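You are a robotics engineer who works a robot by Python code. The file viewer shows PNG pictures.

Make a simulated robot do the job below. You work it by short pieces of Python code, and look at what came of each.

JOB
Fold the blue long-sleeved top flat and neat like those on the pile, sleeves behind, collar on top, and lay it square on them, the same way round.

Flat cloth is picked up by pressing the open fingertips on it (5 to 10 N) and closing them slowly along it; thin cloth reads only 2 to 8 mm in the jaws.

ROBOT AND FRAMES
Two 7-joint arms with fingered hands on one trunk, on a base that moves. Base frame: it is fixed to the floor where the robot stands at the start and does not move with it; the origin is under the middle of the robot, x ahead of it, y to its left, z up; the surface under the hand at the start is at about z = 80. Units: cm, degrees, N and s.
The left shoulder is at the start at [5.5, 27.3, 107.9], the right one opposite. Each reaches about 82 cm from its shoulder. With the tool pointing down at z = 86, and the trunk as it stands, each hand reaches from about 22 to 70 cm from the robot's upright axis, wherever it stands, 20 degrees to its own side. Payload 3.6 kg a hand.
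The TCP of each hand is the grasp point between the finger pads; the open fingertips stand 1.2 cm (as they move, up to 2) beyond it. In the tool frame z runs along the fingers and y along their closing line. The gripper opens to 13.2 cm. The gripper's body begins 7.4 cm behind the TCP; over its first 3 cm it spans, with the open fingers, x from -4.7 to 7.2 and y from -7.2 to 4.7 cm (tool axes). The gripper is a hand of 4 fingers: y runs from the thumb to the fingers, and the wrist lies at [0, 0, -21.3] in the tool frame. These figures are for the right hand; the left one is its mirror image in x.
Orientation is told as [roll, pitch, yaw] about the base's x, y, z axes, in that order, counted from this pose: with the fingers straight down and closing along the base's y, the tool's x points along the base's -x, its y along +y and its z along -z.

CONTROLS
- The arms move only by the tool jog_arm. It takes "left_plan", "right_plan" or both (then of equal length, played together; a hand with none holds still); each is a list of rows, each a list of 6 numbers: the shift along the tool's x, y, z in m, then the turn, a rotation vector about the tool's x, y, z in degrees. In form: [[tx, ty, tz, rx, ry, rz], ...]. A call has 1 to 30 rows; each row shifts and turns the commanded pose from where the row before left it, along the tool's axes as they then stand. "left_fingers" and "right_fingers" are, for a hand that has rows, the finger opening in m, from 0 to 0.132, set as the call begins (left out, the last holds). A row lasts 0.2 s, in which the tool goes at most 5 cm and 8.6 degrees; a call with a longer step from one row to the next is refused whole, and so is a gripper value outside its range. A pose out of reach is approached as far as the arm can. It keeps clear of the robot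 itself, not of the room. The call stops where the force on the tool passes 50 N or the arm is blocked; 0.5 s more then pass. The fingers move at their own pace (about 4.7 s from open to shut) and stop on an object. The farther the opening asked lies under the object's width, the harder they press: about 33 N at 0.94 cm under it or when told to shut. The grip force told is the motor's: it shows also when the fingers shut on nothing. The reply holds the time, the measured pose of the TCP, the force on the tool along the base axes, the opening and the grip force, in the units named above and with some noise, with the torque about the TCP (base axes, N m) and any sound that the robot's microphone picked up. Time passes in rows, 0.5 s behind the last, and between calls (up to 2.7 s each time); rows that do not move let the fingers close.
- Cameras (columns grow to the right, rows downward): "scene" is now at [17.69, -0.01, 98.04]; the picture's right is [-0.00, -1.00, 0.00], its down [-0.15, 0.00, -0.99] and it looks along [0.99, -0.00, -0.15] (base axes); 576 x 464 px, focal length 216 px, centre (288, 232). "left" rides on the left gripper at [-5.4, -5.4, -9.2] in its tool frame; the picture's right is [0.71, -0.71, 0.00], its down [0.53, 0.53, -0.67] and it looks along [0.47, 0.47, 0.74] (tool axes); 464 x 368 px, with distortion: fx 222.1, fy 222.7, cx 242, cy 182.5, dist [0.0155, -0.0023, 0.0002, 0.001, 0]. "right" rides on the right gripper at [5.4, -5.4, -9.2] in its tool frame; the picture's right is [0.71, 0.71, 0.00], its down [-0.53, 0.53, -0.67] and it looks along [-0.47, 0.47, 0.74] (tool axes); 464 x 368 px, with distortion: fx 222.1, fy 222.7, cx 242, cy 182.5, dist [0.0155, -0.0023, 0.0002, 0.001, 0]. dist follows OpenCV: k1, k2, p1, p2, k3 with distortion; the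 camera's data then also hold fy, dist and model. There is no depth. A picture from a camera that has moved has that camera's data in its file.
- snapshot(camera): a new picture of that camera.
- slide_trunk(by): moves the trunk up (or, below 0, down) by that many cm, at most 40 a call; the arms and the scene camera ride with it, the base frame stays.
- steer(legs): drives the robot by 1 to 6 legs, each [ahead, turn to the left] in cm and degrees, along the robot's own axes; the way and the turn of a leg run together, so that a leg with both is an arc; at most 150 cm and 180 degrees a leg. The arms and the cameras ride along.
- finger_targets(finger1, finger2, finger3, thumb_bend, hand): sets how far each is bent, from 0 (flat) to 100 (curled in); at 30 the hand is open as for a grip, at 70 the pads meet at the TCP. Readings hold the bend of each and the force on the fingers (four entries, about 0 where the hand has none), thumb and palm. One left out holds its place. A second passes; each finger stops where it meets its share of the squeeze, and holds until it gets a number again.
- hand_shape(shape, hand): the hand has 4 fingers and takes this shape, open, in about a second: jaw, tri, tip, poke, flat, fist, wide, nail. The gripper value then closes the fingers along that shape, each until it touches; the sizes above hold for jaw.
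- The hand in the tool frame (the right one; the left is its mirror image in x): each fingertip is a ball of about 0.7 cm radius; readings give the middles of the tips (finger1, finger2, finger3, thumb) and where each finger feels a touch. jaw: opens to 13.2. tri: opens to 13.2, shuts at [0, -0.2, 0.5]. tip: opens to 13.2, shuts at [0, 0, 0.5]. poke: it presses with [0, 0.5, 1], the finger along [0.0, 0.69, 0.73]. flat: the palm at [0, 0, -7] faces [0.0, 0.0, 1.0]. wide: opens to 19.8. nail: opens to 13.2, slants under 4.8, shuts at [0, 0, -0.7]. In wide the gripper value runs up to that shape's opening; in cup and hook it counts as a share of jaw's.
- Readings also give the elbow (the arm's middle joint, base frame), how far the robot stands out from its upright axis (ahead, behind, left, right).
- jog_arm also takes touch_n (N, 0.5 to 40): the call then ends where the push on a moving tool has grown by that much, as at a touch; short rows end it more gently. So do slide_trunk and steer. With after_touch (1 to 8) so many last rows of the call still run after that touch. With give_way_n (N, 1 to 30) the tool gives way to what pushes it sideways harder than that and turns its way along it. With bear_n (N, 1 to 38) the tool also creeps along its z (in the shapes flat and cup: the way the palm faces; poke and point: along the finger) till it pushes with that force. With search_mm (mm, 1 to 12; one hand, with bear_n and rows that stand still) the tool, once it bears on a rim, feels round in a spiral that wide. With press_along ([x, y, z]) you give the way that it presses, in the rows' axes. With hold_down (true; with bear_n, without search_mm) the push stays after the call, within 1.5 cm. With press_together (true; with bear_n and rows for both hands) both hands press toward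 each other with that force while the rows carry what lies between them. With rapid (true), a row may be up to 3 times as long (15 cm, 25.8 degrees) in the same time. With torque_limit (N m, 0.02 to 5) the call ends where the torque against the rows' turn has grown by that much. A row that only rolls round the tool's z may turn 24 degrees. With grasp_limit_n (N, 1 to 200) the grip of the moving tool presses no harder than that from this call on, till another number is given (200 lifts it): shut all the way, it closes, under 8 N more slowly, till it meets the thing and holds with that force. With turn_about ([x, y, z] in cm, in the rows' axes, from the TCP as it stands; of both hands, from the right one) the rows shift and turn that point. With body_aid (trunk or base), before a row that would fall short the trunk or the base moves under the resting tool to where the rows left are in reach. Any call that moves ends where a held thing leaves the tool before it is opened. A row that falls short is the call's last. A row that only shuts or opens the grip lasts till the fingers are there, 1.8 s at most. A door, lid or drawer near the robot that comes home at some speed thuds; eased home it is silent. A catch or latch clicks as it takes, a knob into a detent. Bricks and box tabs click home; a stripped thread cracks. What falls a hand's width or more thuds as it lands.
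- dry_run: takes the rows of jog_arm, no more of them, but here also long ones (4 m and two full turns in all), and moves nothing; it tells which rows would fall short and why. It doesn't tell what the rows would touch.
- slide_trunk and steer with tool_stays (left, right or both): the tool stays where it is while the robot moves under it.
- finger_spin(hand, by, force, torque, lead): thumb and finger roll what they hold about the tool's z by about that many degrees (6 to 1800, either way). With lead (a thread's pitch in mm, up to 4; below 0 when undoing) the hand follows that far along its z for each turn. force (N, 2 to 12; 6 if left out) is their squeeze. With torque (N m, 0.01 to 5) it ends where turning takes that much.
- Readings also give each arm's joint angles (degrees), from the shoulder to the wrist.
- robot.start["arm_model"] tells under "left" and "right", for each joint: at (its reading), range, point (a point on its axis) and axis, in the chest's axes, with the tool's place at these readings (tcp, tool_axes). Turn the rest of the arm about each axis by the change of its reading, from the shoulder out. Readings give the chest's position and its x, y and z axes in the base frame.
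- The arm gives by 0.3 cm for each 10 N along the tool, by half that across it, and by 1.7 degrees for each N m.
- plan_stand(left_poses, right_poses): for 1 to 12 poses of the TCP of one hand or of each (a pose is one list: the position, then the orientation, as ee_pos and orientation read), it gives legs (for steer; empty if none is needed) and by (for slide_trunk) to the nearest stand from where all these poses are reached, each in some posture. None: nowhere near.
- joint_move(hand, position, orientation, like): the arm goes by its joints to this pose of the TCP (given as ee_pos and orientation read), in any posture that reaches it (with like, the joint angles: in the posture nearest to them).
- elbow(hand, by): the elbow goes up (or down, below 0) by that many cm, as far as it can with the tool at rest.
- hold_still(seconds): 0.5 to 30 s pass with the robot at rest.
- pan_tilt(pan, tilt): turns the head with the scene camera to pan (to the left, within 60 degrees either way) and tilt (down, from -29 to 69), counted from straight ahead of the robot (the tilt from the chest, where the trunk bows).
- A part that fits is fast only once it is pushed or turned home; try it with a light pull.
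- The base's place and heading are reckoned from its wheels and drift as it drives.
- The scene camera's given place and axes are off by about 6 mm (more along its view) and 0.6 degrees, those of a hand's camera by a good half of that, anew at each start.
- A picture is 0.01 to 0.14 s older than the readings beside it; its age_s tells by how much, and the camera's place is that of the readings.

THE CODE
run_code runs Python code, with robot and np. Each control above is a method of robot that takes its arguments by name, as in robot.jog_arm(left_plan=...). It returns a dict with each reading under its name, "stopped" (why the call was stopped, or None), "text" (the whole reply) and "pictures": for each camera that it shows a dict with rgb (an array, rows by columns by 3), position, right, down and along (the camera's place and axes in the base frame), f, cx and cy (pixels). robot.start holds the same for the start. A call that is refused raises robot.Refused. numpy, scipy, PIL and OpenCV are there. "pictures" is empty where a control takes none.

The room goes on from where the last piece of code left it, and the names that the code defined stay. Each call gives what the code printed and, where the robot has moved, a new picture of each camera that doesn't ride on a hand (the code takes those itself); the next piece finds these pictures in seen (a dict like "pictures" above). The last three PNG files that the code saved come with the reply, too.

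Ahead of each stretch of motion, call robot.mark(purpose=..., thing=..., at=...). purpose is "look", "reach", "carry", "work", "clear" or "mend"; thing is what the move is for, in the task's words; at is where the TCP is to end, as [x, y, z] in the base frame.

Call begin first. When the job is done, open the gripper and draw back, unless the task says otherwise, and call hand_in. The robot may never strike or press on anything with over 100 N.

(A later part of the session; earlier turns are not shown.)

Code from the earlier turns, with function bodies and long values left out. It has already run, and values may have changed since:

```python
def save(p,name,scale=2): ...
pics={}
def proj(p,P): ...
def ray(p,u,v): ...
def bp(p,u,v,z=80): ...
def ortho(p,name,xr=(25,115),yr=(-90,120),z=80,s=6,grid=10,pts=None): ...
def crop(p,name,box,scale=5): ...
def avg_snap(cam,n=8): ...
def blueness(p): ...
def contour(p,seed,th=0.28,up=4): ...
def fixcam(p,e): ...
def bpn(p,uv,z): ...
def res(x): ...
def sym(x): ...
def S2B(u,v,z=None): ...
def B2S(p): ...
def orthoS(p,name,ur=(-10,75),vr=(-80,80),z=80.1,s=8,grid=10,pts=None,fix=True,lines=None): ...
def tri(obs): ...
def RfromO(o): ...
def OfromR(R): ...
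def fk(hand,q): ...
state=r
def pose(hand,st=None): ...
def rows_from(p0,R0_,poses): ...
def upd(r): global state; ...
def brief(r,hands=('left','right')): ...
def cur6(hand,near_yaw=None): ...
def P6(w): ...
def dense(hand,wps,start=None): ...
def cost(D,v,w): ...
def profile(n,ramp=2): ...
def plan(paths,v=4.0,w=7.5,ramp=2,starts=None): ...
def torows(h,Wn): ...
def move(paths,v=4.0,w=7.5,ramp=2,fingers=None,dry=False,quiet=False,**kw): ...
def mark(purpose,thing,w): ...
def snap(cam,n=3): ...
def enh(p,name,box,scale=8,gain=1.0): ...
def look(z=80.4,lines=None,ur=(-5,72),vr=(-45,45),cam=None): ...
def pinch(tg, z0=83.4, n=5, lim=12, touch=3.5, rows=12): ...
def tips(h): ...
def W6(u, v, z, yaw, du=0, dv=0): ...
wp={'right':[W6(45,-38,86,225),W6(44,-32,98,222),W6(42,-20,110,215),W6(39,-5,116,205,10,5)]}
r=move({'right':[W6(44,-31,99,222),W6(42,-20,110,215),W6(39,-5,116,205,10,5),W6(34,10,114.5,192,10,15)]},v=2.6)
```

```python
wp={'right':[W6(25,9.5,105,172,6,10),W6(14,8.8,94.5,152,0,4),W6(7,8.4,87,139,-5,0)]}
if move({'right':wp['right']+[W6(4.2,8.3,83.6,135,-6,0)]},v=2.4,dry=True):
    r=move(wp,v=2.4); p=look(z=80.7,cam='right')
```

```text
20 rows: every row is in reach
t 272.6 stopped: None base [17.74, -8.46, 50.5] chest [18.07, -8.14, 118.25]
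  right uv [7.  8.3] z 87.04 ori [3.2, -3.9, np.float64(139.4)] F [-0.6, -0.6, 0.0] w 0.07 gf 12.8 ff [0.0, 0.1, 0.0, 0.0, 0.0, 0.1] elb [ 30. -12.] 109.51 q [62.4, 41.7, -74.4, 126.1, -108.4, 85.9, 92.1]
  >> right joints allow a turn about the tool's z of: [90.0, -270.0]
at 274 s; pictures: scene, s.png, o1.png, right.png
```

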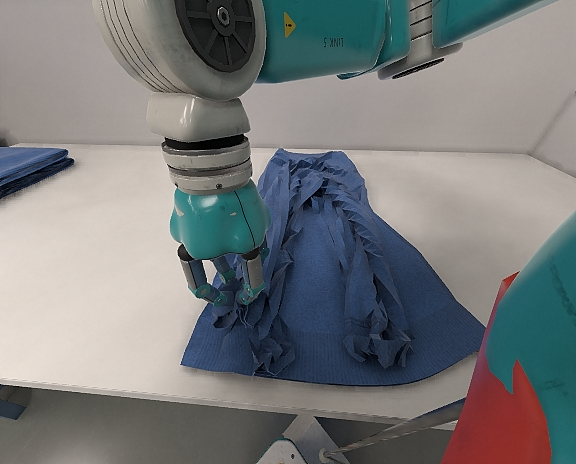

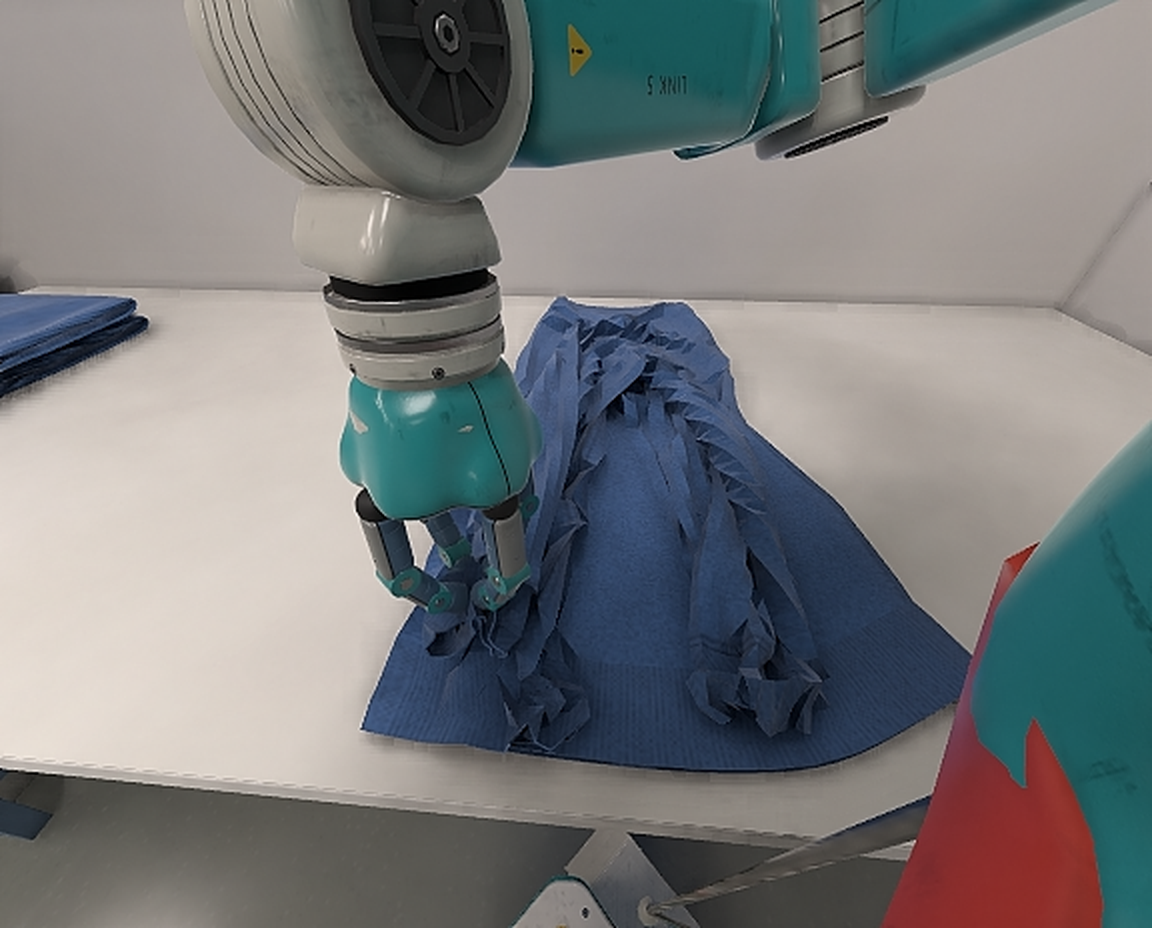

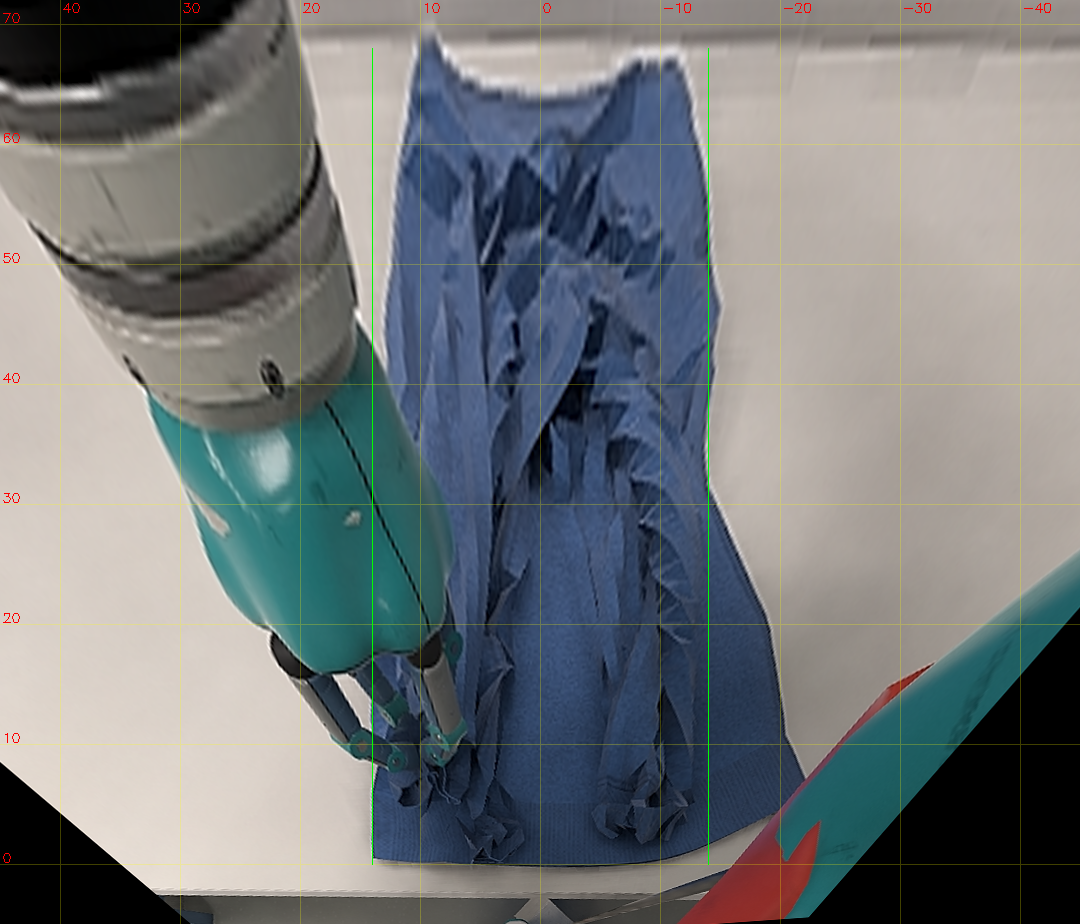

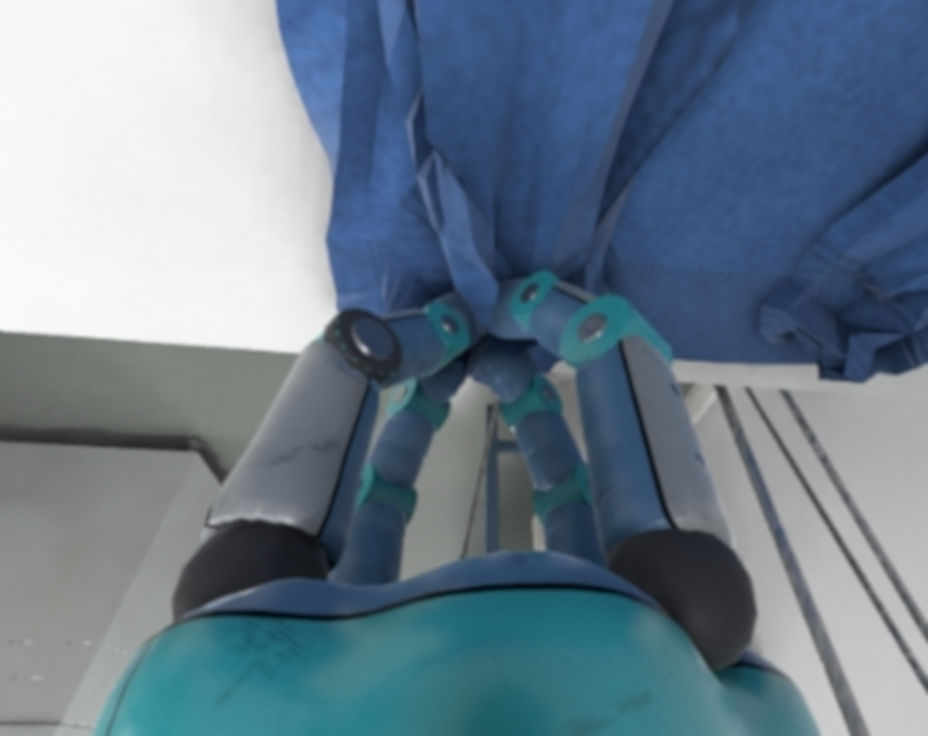

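```python
r=move({'right':[W6(4.8,8.5,84.8,137,-5,0),W6(3.2,8.7,83.5,135,-5,0)]},v=1.4,ramp=1)
mark('clear','right sleeve cuff',[16,10,95])
r=upd(robot.jog_arm(right_plan=[[0,0,0,0,0,0]]*8,right_fingers=0.05))
wp={'right':[W6(4,9.2,88,135,-5,-2),W6(16,10,95,135,0,0)]}
if move(wp,v=3,dry=True): r=move(wp,v=3)
p=look(z=80.7,cam='right')
```

```text
t 278.3 stopped: None base [17.74, -8.46, 50.5] chest [18.07, -8.13, 118.25]
  right uv [3.2 8.7] z 83.5 ori [3.7, -3.5, np.float64(135.0)] F [-0.1, -0.5, 0.3] w 0.07 gf 12.6 ff [0.0, 0.0, 0.0, 0.0, 0.0, 0.1] elb [ 27. -10.] 106.09 q [59.2, 34.1, -78.2, 123.3, -115.3, 86.1, 100.6]
  >> right joints allow a turn about the tool's z of: [90.0, -290.0]
9 rows: every row is in reach
t 283.2 stopped: None base [17.74, -8.46, 50.5] chest [18.07, -8.13, 118.25]
  right uv [16. 10.] z 94.99 ori [-0.1, 0.2, np.float64(134.9)] F [-0.4, 0.0, 0.2] w 5.15 gf 0.1 ff [0.0, 0.0, 0.1, 0.0, 0.0, 0.1] elb [ 32. -14.] 115.19 q [68.8, 50.9, -64.2, 121.3, -97.5, 93.4, 84.2]
  >> right joints allow a turn about the tool's z of: [90.0, -250.0]
at 283 s; pictures: scene, s.png, o1.png, right.png
```

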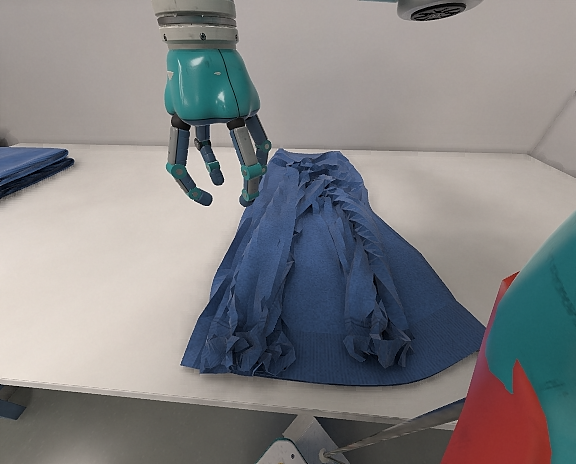

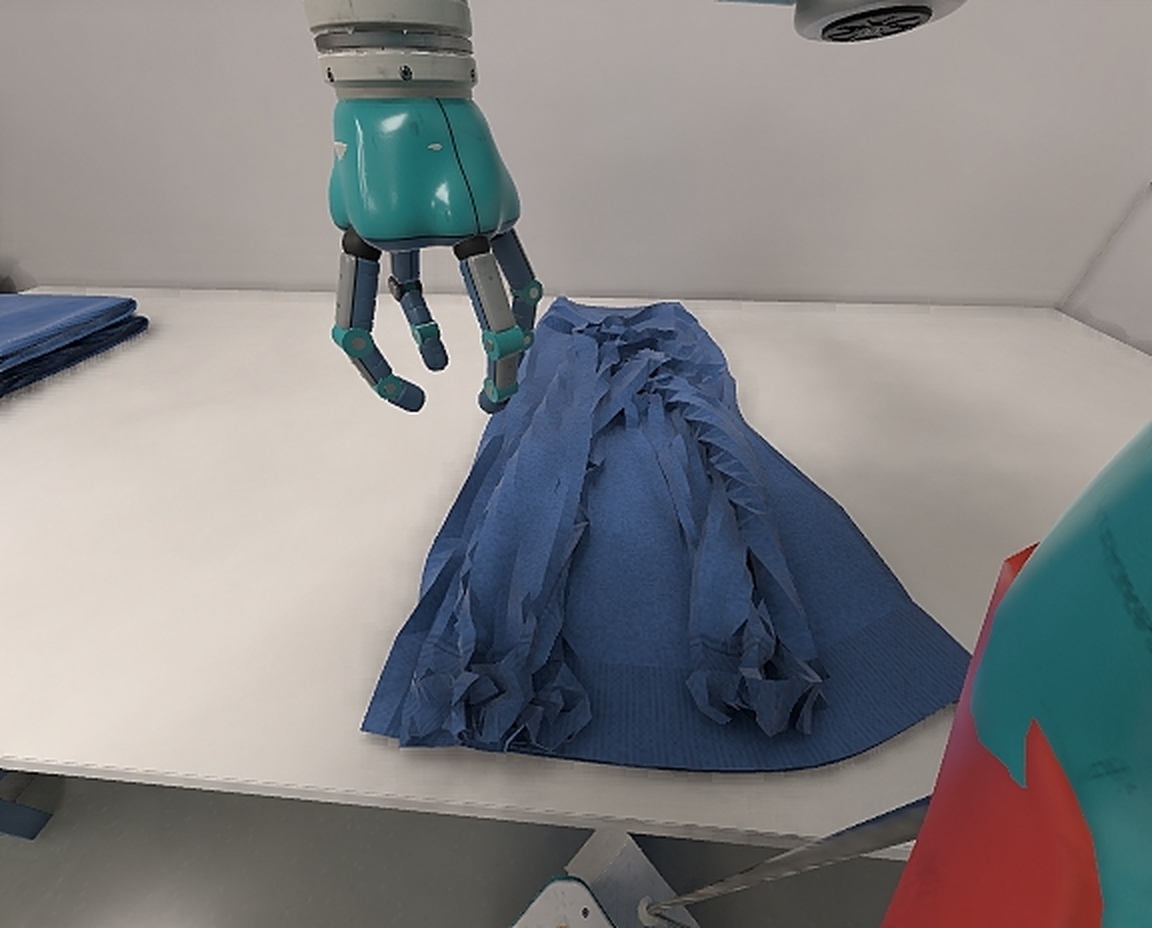

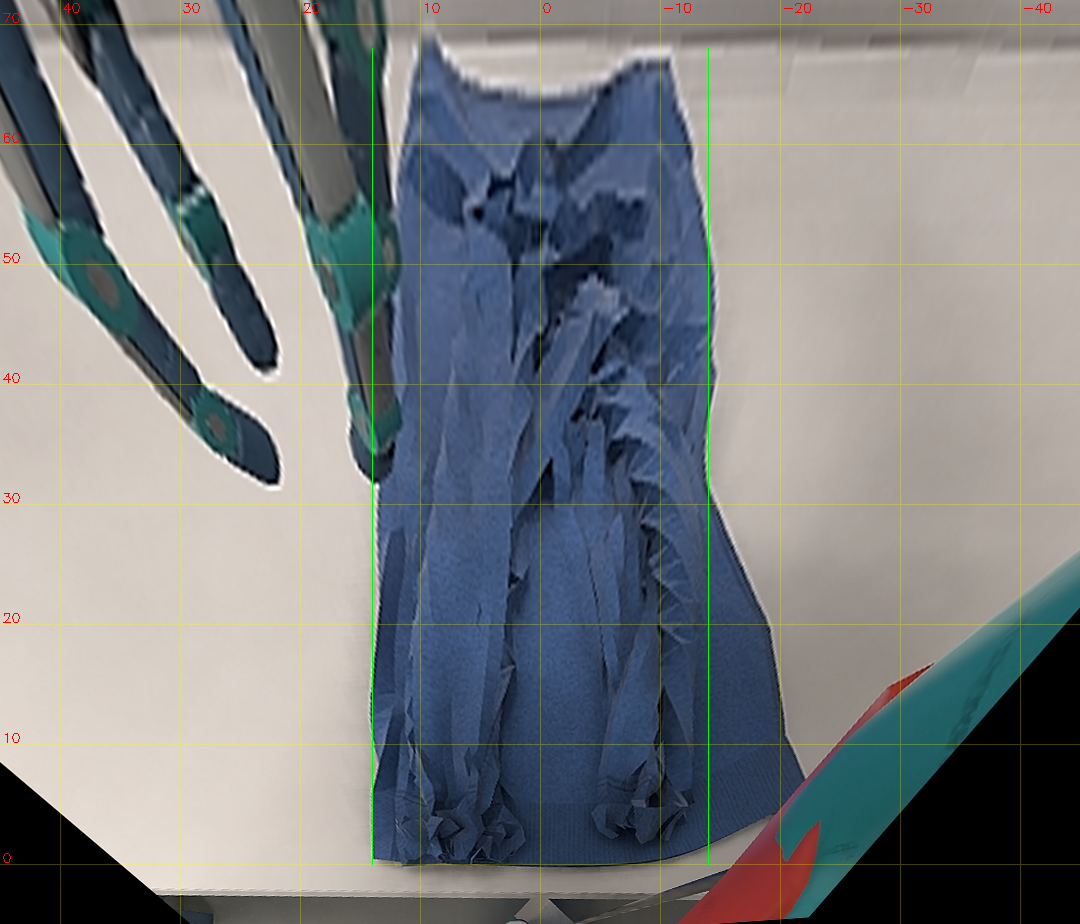

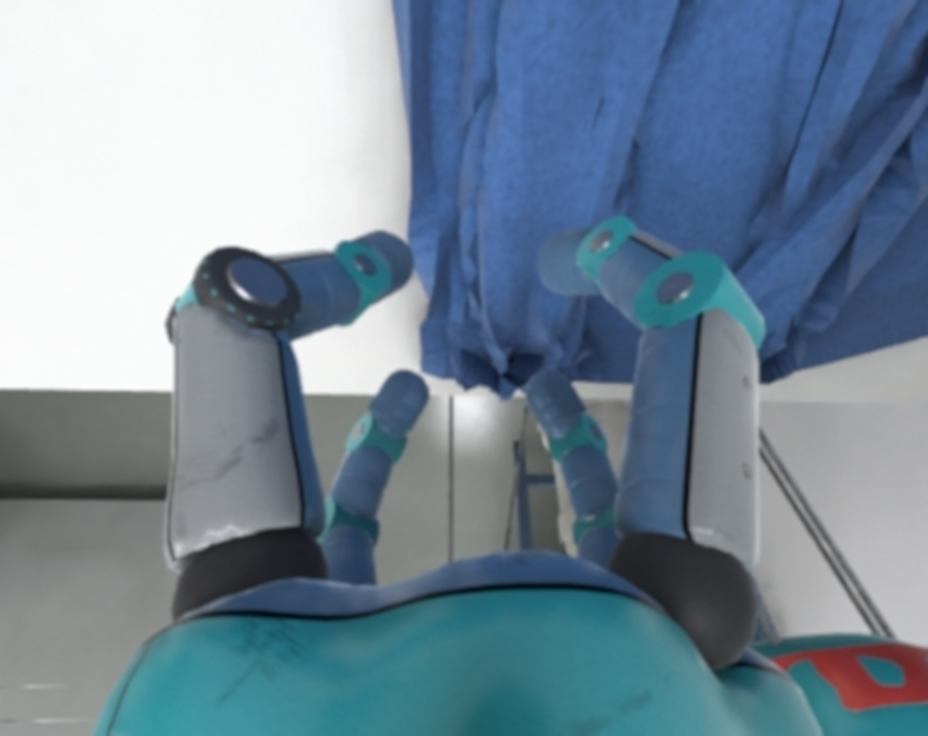

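```python
mark('reach','right hem corner of the top',[6,-21,88])
r=upd(robot.steer(legs=[[-4,-52],[-15,5.5]])); brief(r); print(B2S(r['chest position']))
r=upd(robot.pan_tilt(pan=0,tilt=32))
p=look(z=80.2,ur=(-8,72)); pics['I']=p; save(snap('right'),'right.png')
```

```text
t 287.5 stopped: None base [-0.87, -7.42, 4.6] chest [-0.54, -7.54, 118.23]
  left uv [ 7.8 49.6] z 97.05 ori [-0.2, -7.8, np.float64(67.9)] F [-0.5, 0.6, 0.0] w 5.05 gf 0.1 ff [0.1, 0.0, 0.1, 0.1, 0.1, 0.0] elb [-22.  52.] 119.7 q [58.4, 79.5, -56.6, 84.3, -96.3, 86.2, -4.8]
  right uv [ -3.1 -19.6] z 94.99 ori [-0.1, 0.2, np.float64(89.0)] F [-0.6, 0.1, 0.5] w 5.15 gf 0.1 ff [0.0, 0.0, 0.0, 0.0, 0.0, 0.0] elb [-10. -48.] 115.19 q [68.8, 51.1, -64.2, 121.4, -97.4, 93.3, 84.1]
[-39.80045935  -3.18052673]
at 289 s; pictures: scene, s.png, o1.png, right.png
```

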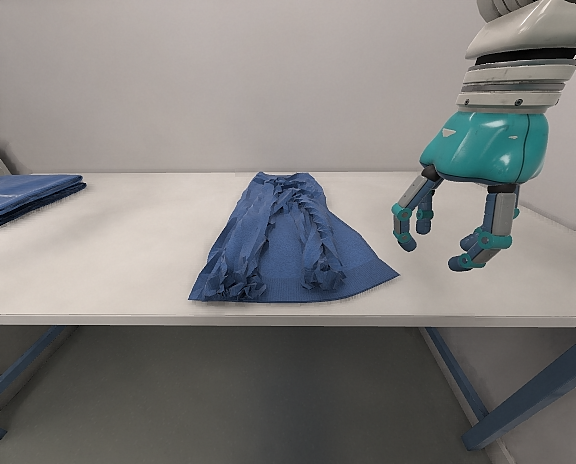

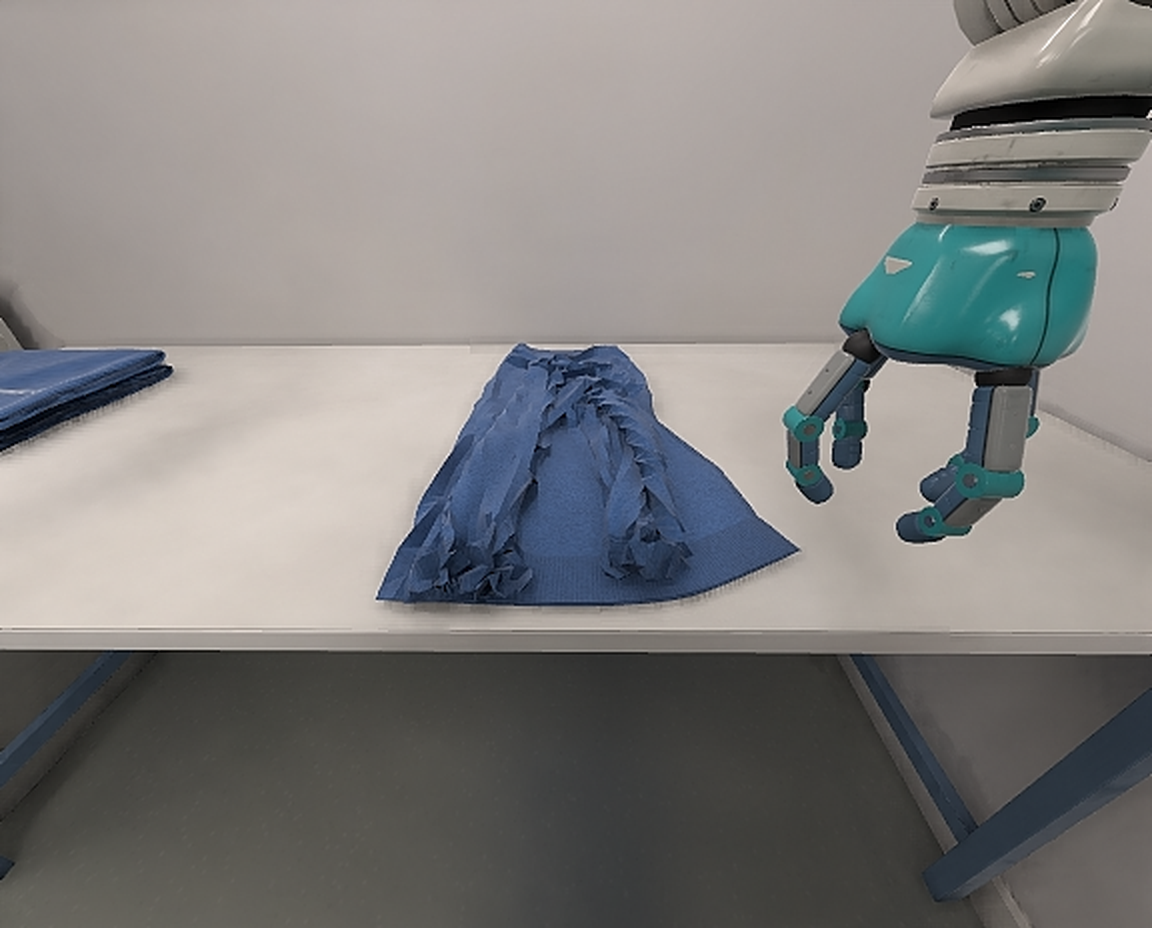

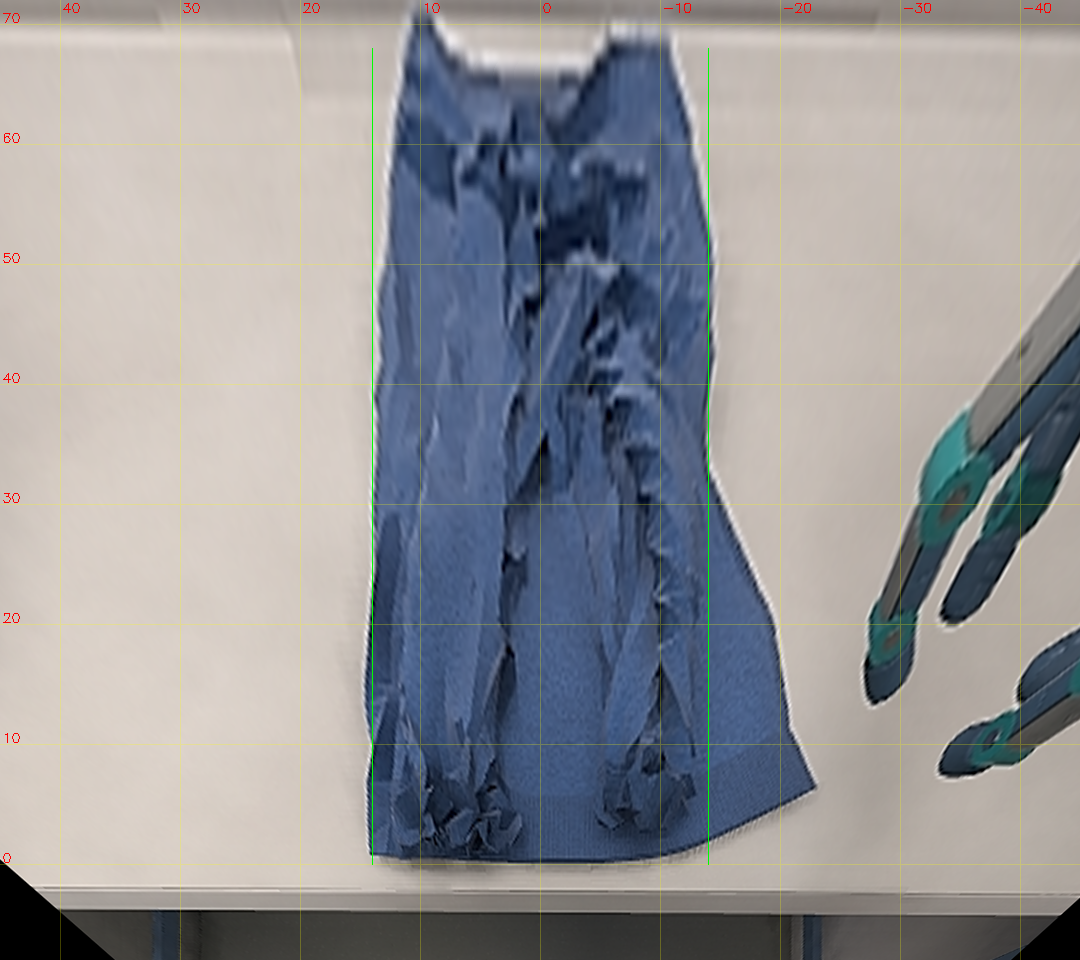

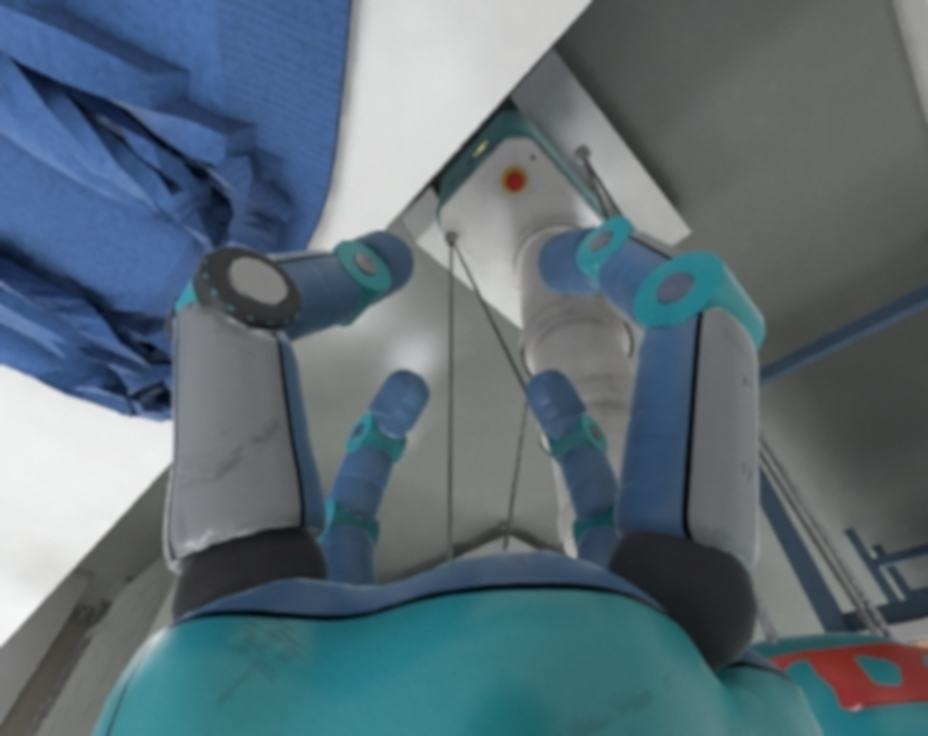

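```python
import inspect
look()
print(cur6('left'),cur6('right'))
print(state.keys())
```

```text
[ 7.76671742 49.59780778 97.09       -0.2        -7.9        67.85405374] [ -3.14099737 -19.62646078  94.99        -0.1          0.2
  89.05405374]
dict_keys(['stopped', 'text', 't', 'left_ee_pos', 'left_orientation', 'left_contact_force', 'left_torque', 'left_gripper_width', 'left_gripper_force', 'left_shape', 'left_bend', 'left_finger forces', 'left_fingertips', 'left_joint angles', 'left_elbow', 'right_ee_pos', 'right_orientation', 'right_contact_force', 'right_torque', 'right_gripper_width', 'right_gripper_force', 'right_shape', 'right_bend', 'right_finger forces', 'right_fingertips', 'right_joint angles', 'right_elbow', 'trunk travel left (down, up)', 'robot x, y, heading', 'stands out', 'chest position', 'chest axes', 'head pan, tilt', 'pictures'])
at 289 s; pictures: s.png, o1.png
```

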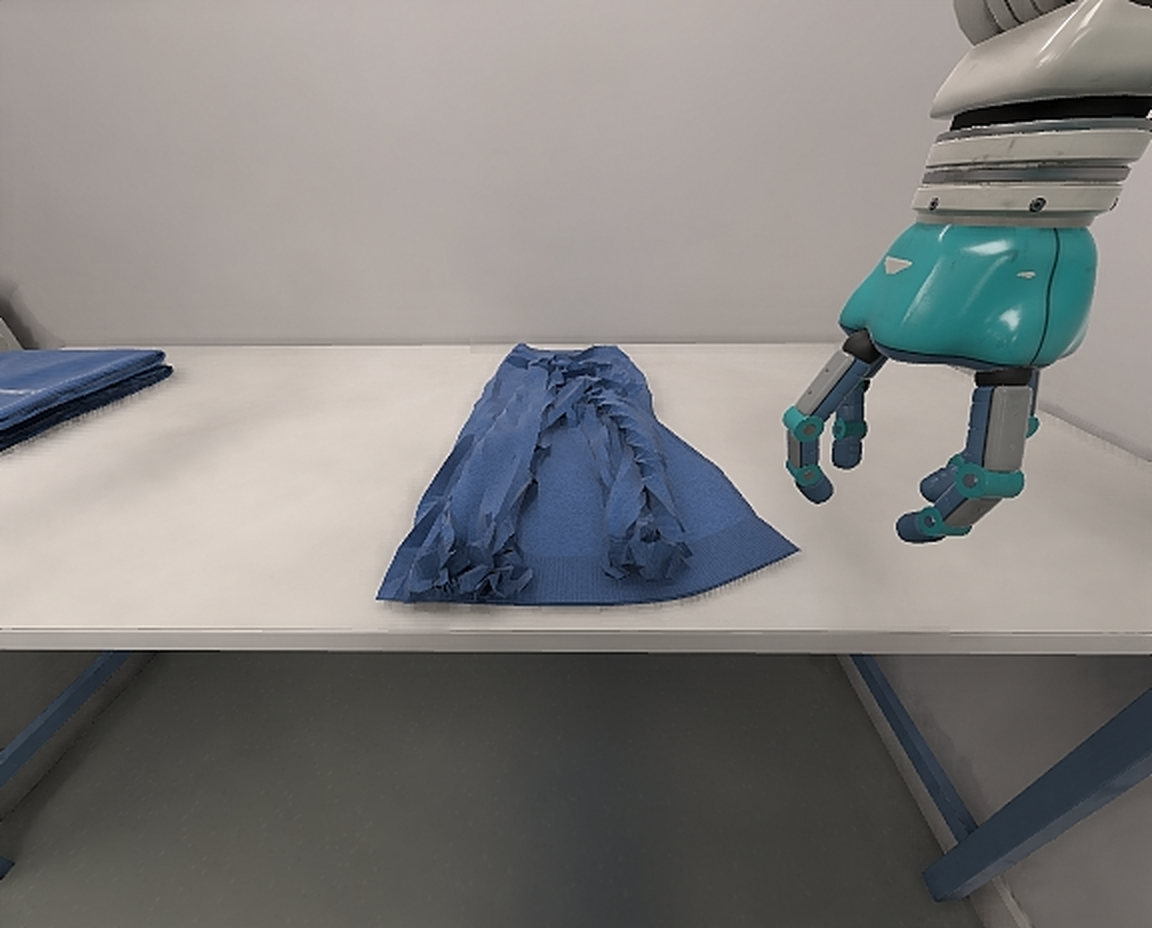

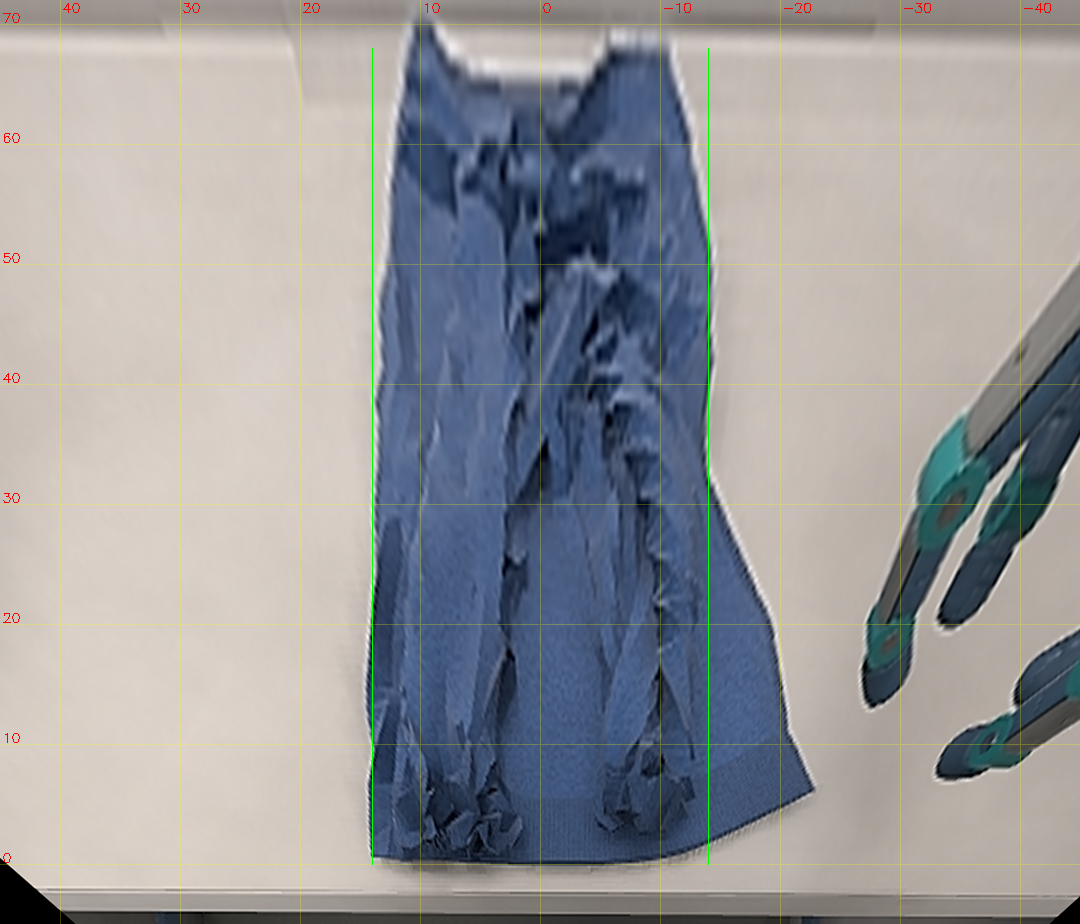

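```python
p=snap('right'); save(p,'r.png'); orthoS(p,'o2.png',ur=(-8,20),vr=(-30,5),z=80.2,s=25,grid=5)
print(robot.start['arm_model']['right'])
print(state['right_joint angles'],state['left_joint angles'])
```

```text
{'at': [146.06, 57.93, -107.47, 97.07, -40.57, 88.69, 147.51], 'range': [[-66.0, 170.0], [-23.0, 147.0], [-147.0, 147.0], [2.0, 144.0], [-164.0, 164.0], [-115.0, 115.0], [-172.0, 172.0]], 'point': [[1.89, -21.46, 0.14], [3.01, -27.17, 3.66], [6.96, -31.27, 11.09], [17.93, -38.52, 28.78], [24.34, -31.74, 31.32], [34.91, -15.26, 31.74], [35.37, -15.26, 26.26]], 'axis': [[-0.0003, -0.9553, 0.2955], [0.8301, -0.165, -0.5326], [0.4223, -0.4377, 0.7938], [-0.6826, 0.4227, 0.5962], [0.5399, 0.8414, 0.0216], [-0.8388, 0.54, -0.0691], [0.0821, 0.0001, -0.9966]], 'slides': [False, False, False, False, False, False, False], 'tcp': [36.66, -15.26, 10.52], 'tool_axes': [[-0.9966, 0.0034, -0.0821], [0.0034, 1.0, 0.0004], [0.0821, 0.0001, -0.9966]]}
[68.8, 51.0, -64.2, 121.4, -97.4, 93.3, 84.1] [58.4, 79.5, -56.6, 84.3, -96.3, 86.1, -4.8]
at 289 s; pictures: r.png, o2.png
```

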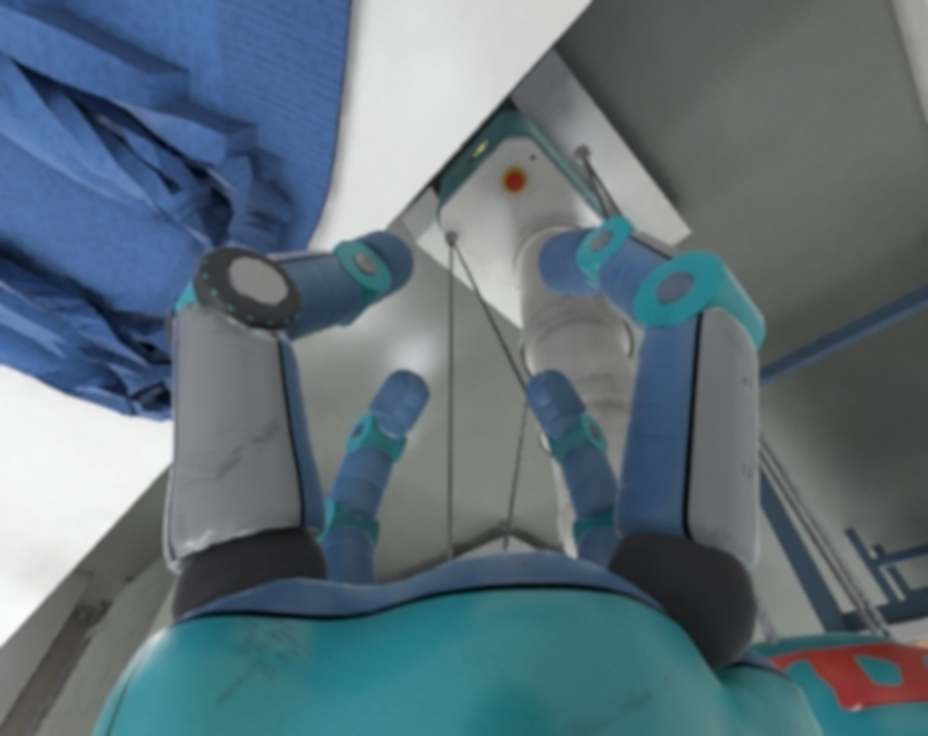

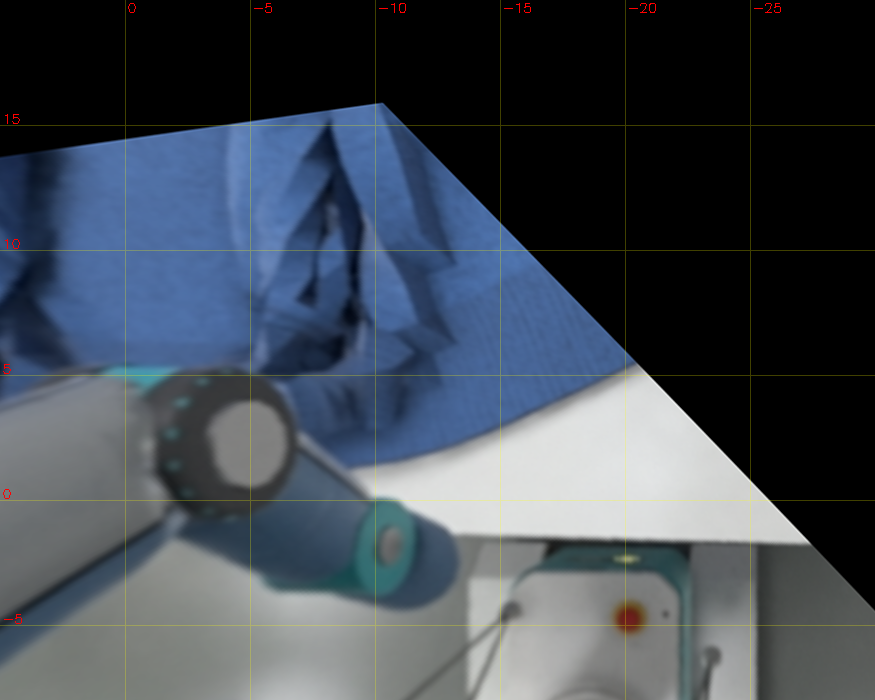

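```python
mark('reach','right hem corner of the blue top',[7.7,-20.1,81.5])
r=move({'right':[[4,-20,89,0,0,78],[7.7,-20.1,83.4,0,0,72]]},v=3.5,fingers={'right':4.4})
p=snap('right'); save(p,'r.png'); orthoS(p,'o2.png',ur=(-3,17),vr=(-30,-8),z=80.2,s=35,grid=5,pts=tips('right'))
print(tips('right'))
```

```text
t 291.1 stopped: None base [-0.87, -7.43, 4.7] chest [-0.54, -7.59, 118.23]
  right uv [  7.7 -20.1] z 83.37 ori [0.0, 0.2, np.float64(71.9)] F [-0.5, 0.3, 0.4] w 4.33 gf 0.1 ff [0.1, 0.0, 0.1, 0.0, 0.0, 0.0] elb [ -9. -43.] 109.5 q [62.9, 39.6, -69.5, 88.4, -107.7, 82.7, 78.7]
  >> right joints allow a turn about the tool's z of: [120.0, -250.0]
[array([  6.82393392, -22.81165699]), array([  5.06685506, -19.27867383]), array([  8.65319494, -17.45495008]), array([ 10.38523192, -21.03223237])]
at 291 s; pictures: scene, r.png, o2.png
```

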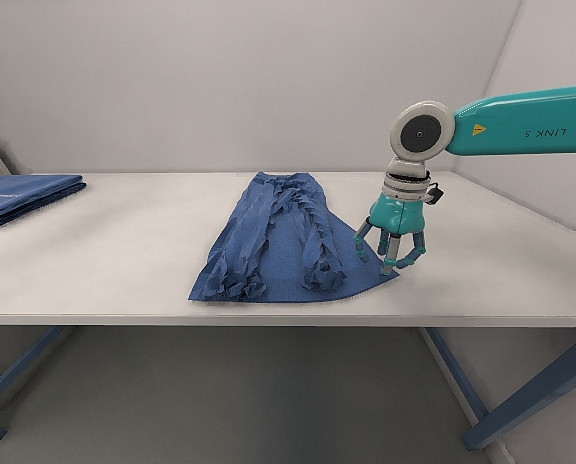

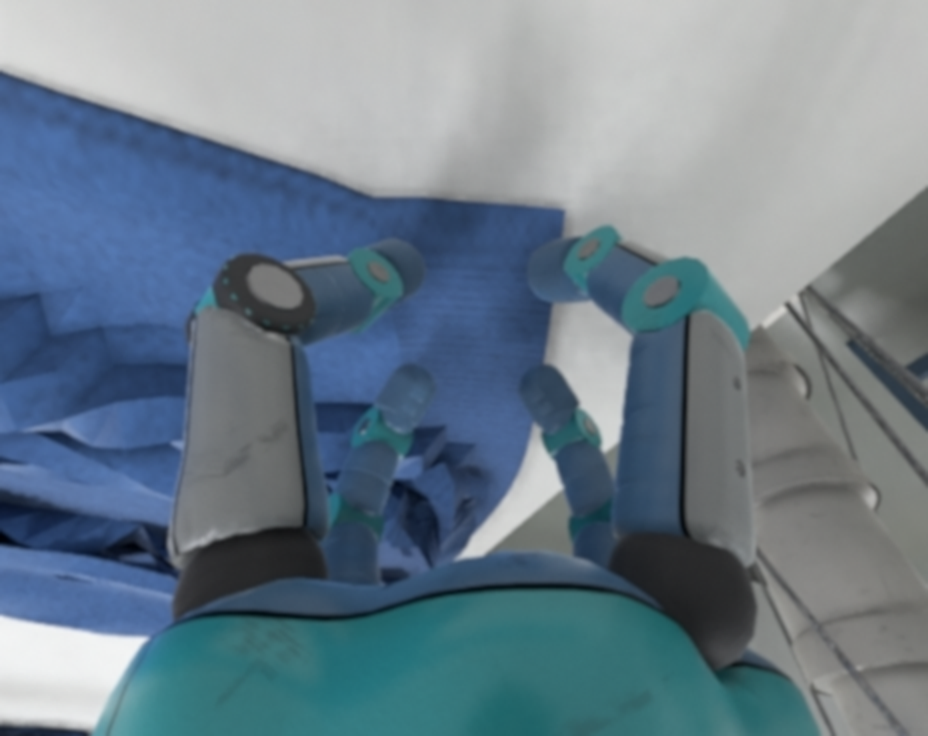

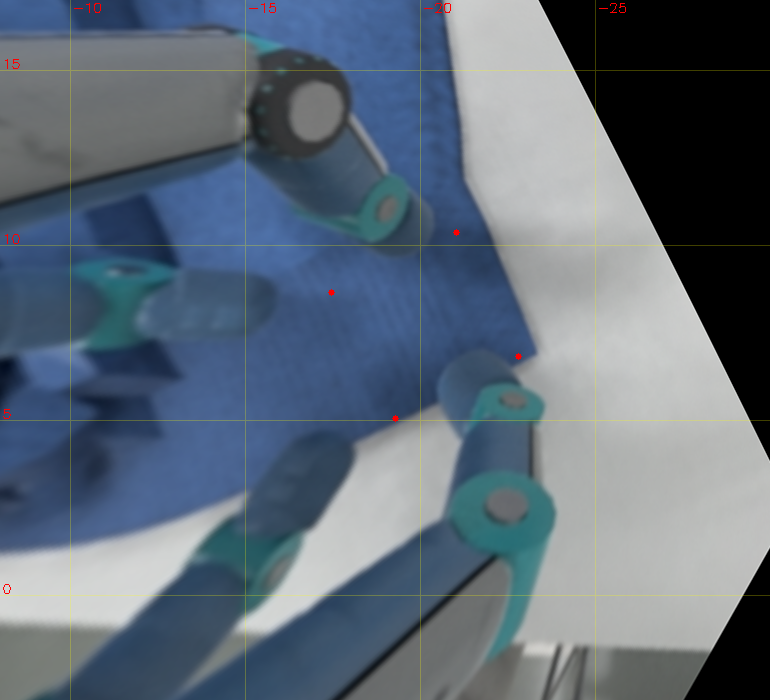

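```python
move({'right':[[8.25,-19.8,82.7,0,0,70]]},v=2,ramp=1,quiet=True)
r=pinch({'right':[8.25,-19.8,70]},z0=None,n=6)
mark('work','fold the right lower side of the blue top over',[2,-7,84])
r=move({'right':[[7.6,-19.4,83.4,0,0,70],W6(5.6,-17.2,86.2,72,dv=-8)]},v=2.5,w=5)
look(cam='right',ur=(-5,45),vr=(-35,25))
```

```text
touch [('right', 81.64, [0.0, 0.0, 2.2])] stopped in row 6 (right hand): the force on the tool changed by as much as was asked; the commanded pose now lies on the row's line, as far along as the tool got
t 297.9 stopped: None base [-0.87, -7.43, 4.6] chest [-0.59, -7.58, 118.23]
  right uv [  8.2 -19.8] z 81.65 ori [0.0, -0.3, np.float64(70.0)] F [-1.0, -0.8, 6.1] w 0.3 gf 11.9 ff [0.1, 0.0, 0.0, 0.0, 0.1, 0.0] elb [ -9. -43.] 108.6 q [61.9, 37.7, -70.0, 85.1, -108.9, 80.7, 79.1]
  >> right joints allow a turn about the tool's z of: [120.0, -250.0]
[[0.98, -0.04, 0.59], [0.03, 0.78, 0.59], [-1.03, -0.01, 0.54], [0.08, -0.65, 0.52]] [68.0, 69.0, 68.0, 70.0]
t 299.3 stopped: None base [-0.87, -7.43, 4.6] chest [-0.54, -7.55, 118.23]
  right uv [  5.6 -17.2] z 86.0 ori [-2.4, 7.7, np.float64(72.2)] F [-0.2, 0.4, 0.4] w 0.3 gf 11.8 ff [0.1, 0.0, 0.0, 0.0, 0.0, 0.1] elb [ -7. -40.] 110.89 q [68.3, 34.3, -72.2, 91.1, -108.4, 91.9, 87.6]
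  >> right joints allow a turn about the tool's z of: [100.0, -260.0]
at 299 s; pictures: scene, s.png, o1.png, right.png
```

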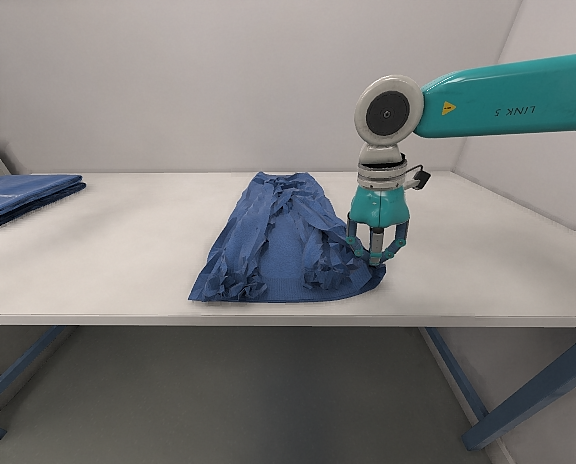

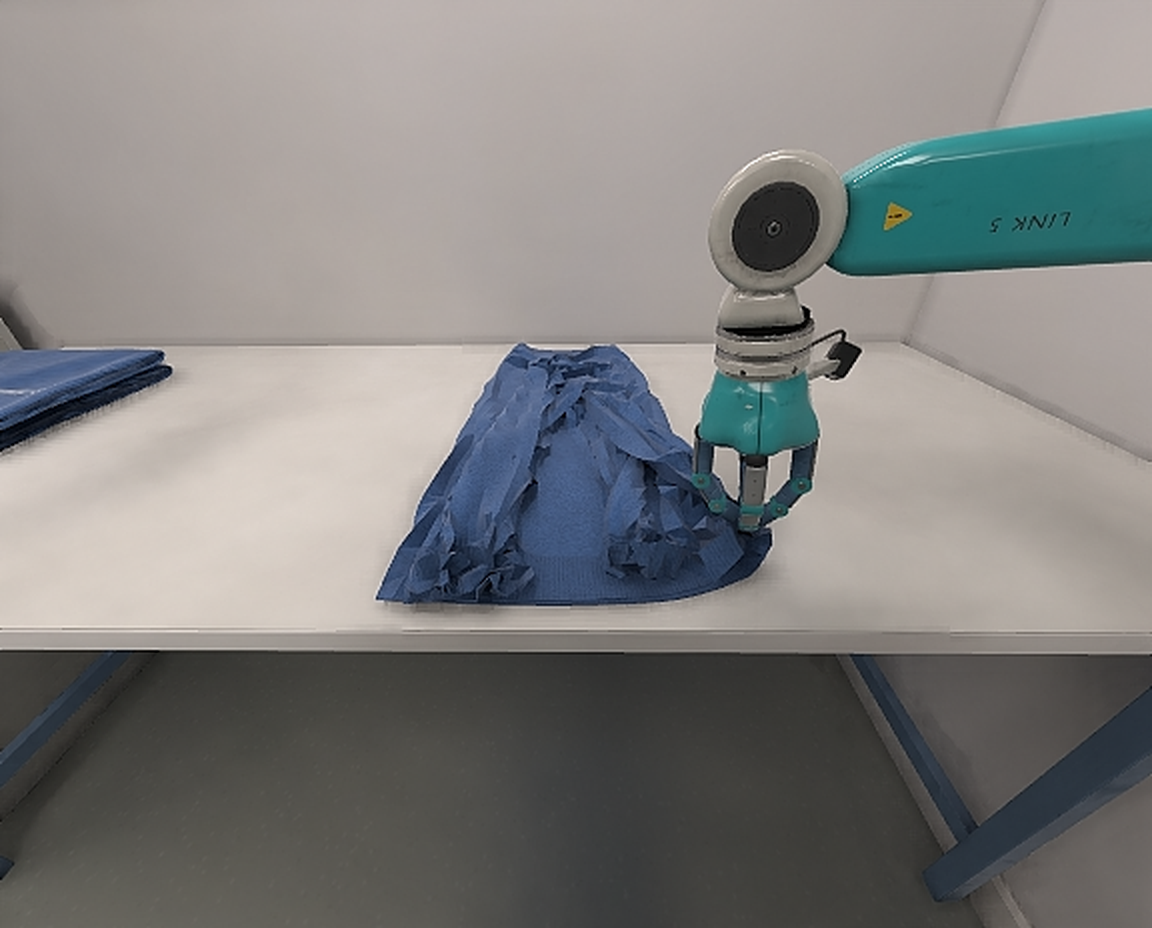

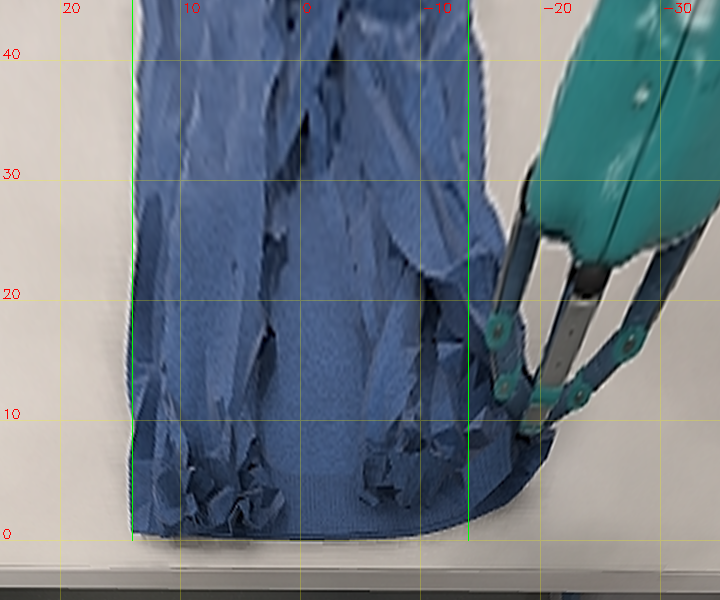

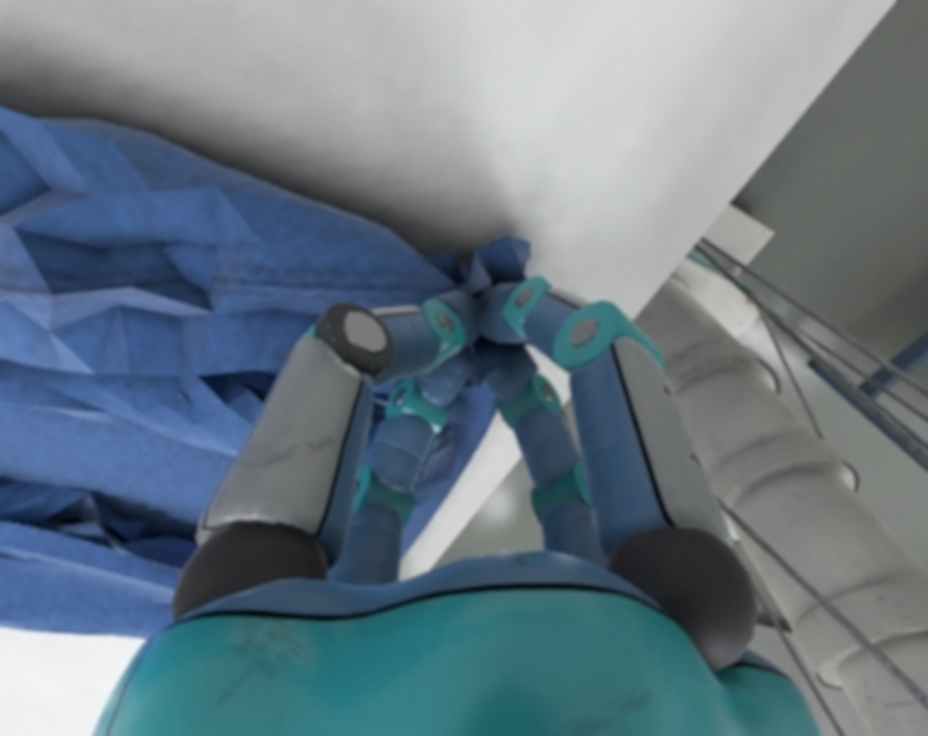

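```python
r=move({'right':[W6(3.6,-13.5,88.2,76,dv=-13),W6(2.0,-8.0,87.0,82,dv=-15)]},v=2.5,w=5)
p=look(cam='right',ur=(-5,72),vr=(-35,25)); enh(p,'s.png',(170,150,420,320),5)
```

```text
t 301.2 stopped: None base [-0.87, -7.43, 4.6] chest [-0.52, -7.58, 118.23]
  right uv [ 2.  -8.1] z 86.99 ori [-2.2, 15.0, np.float64(81.9)] F [0.2, 0.4, 0.5] w 0.3 gf 11.8 ff [0.0, 0.1, 0.1, 0.1, 0.0, 0.0] elb [ -6. -30.] 111.3 q [75.0, 17.5, -76.3, 83.8, -107.3, 99.3, 88.7]
  >> right joints allow a turn about the tool's z of: [90.0, -260.0]
at 301 s; pictures: scene, o1.png, right.png, s.png
```

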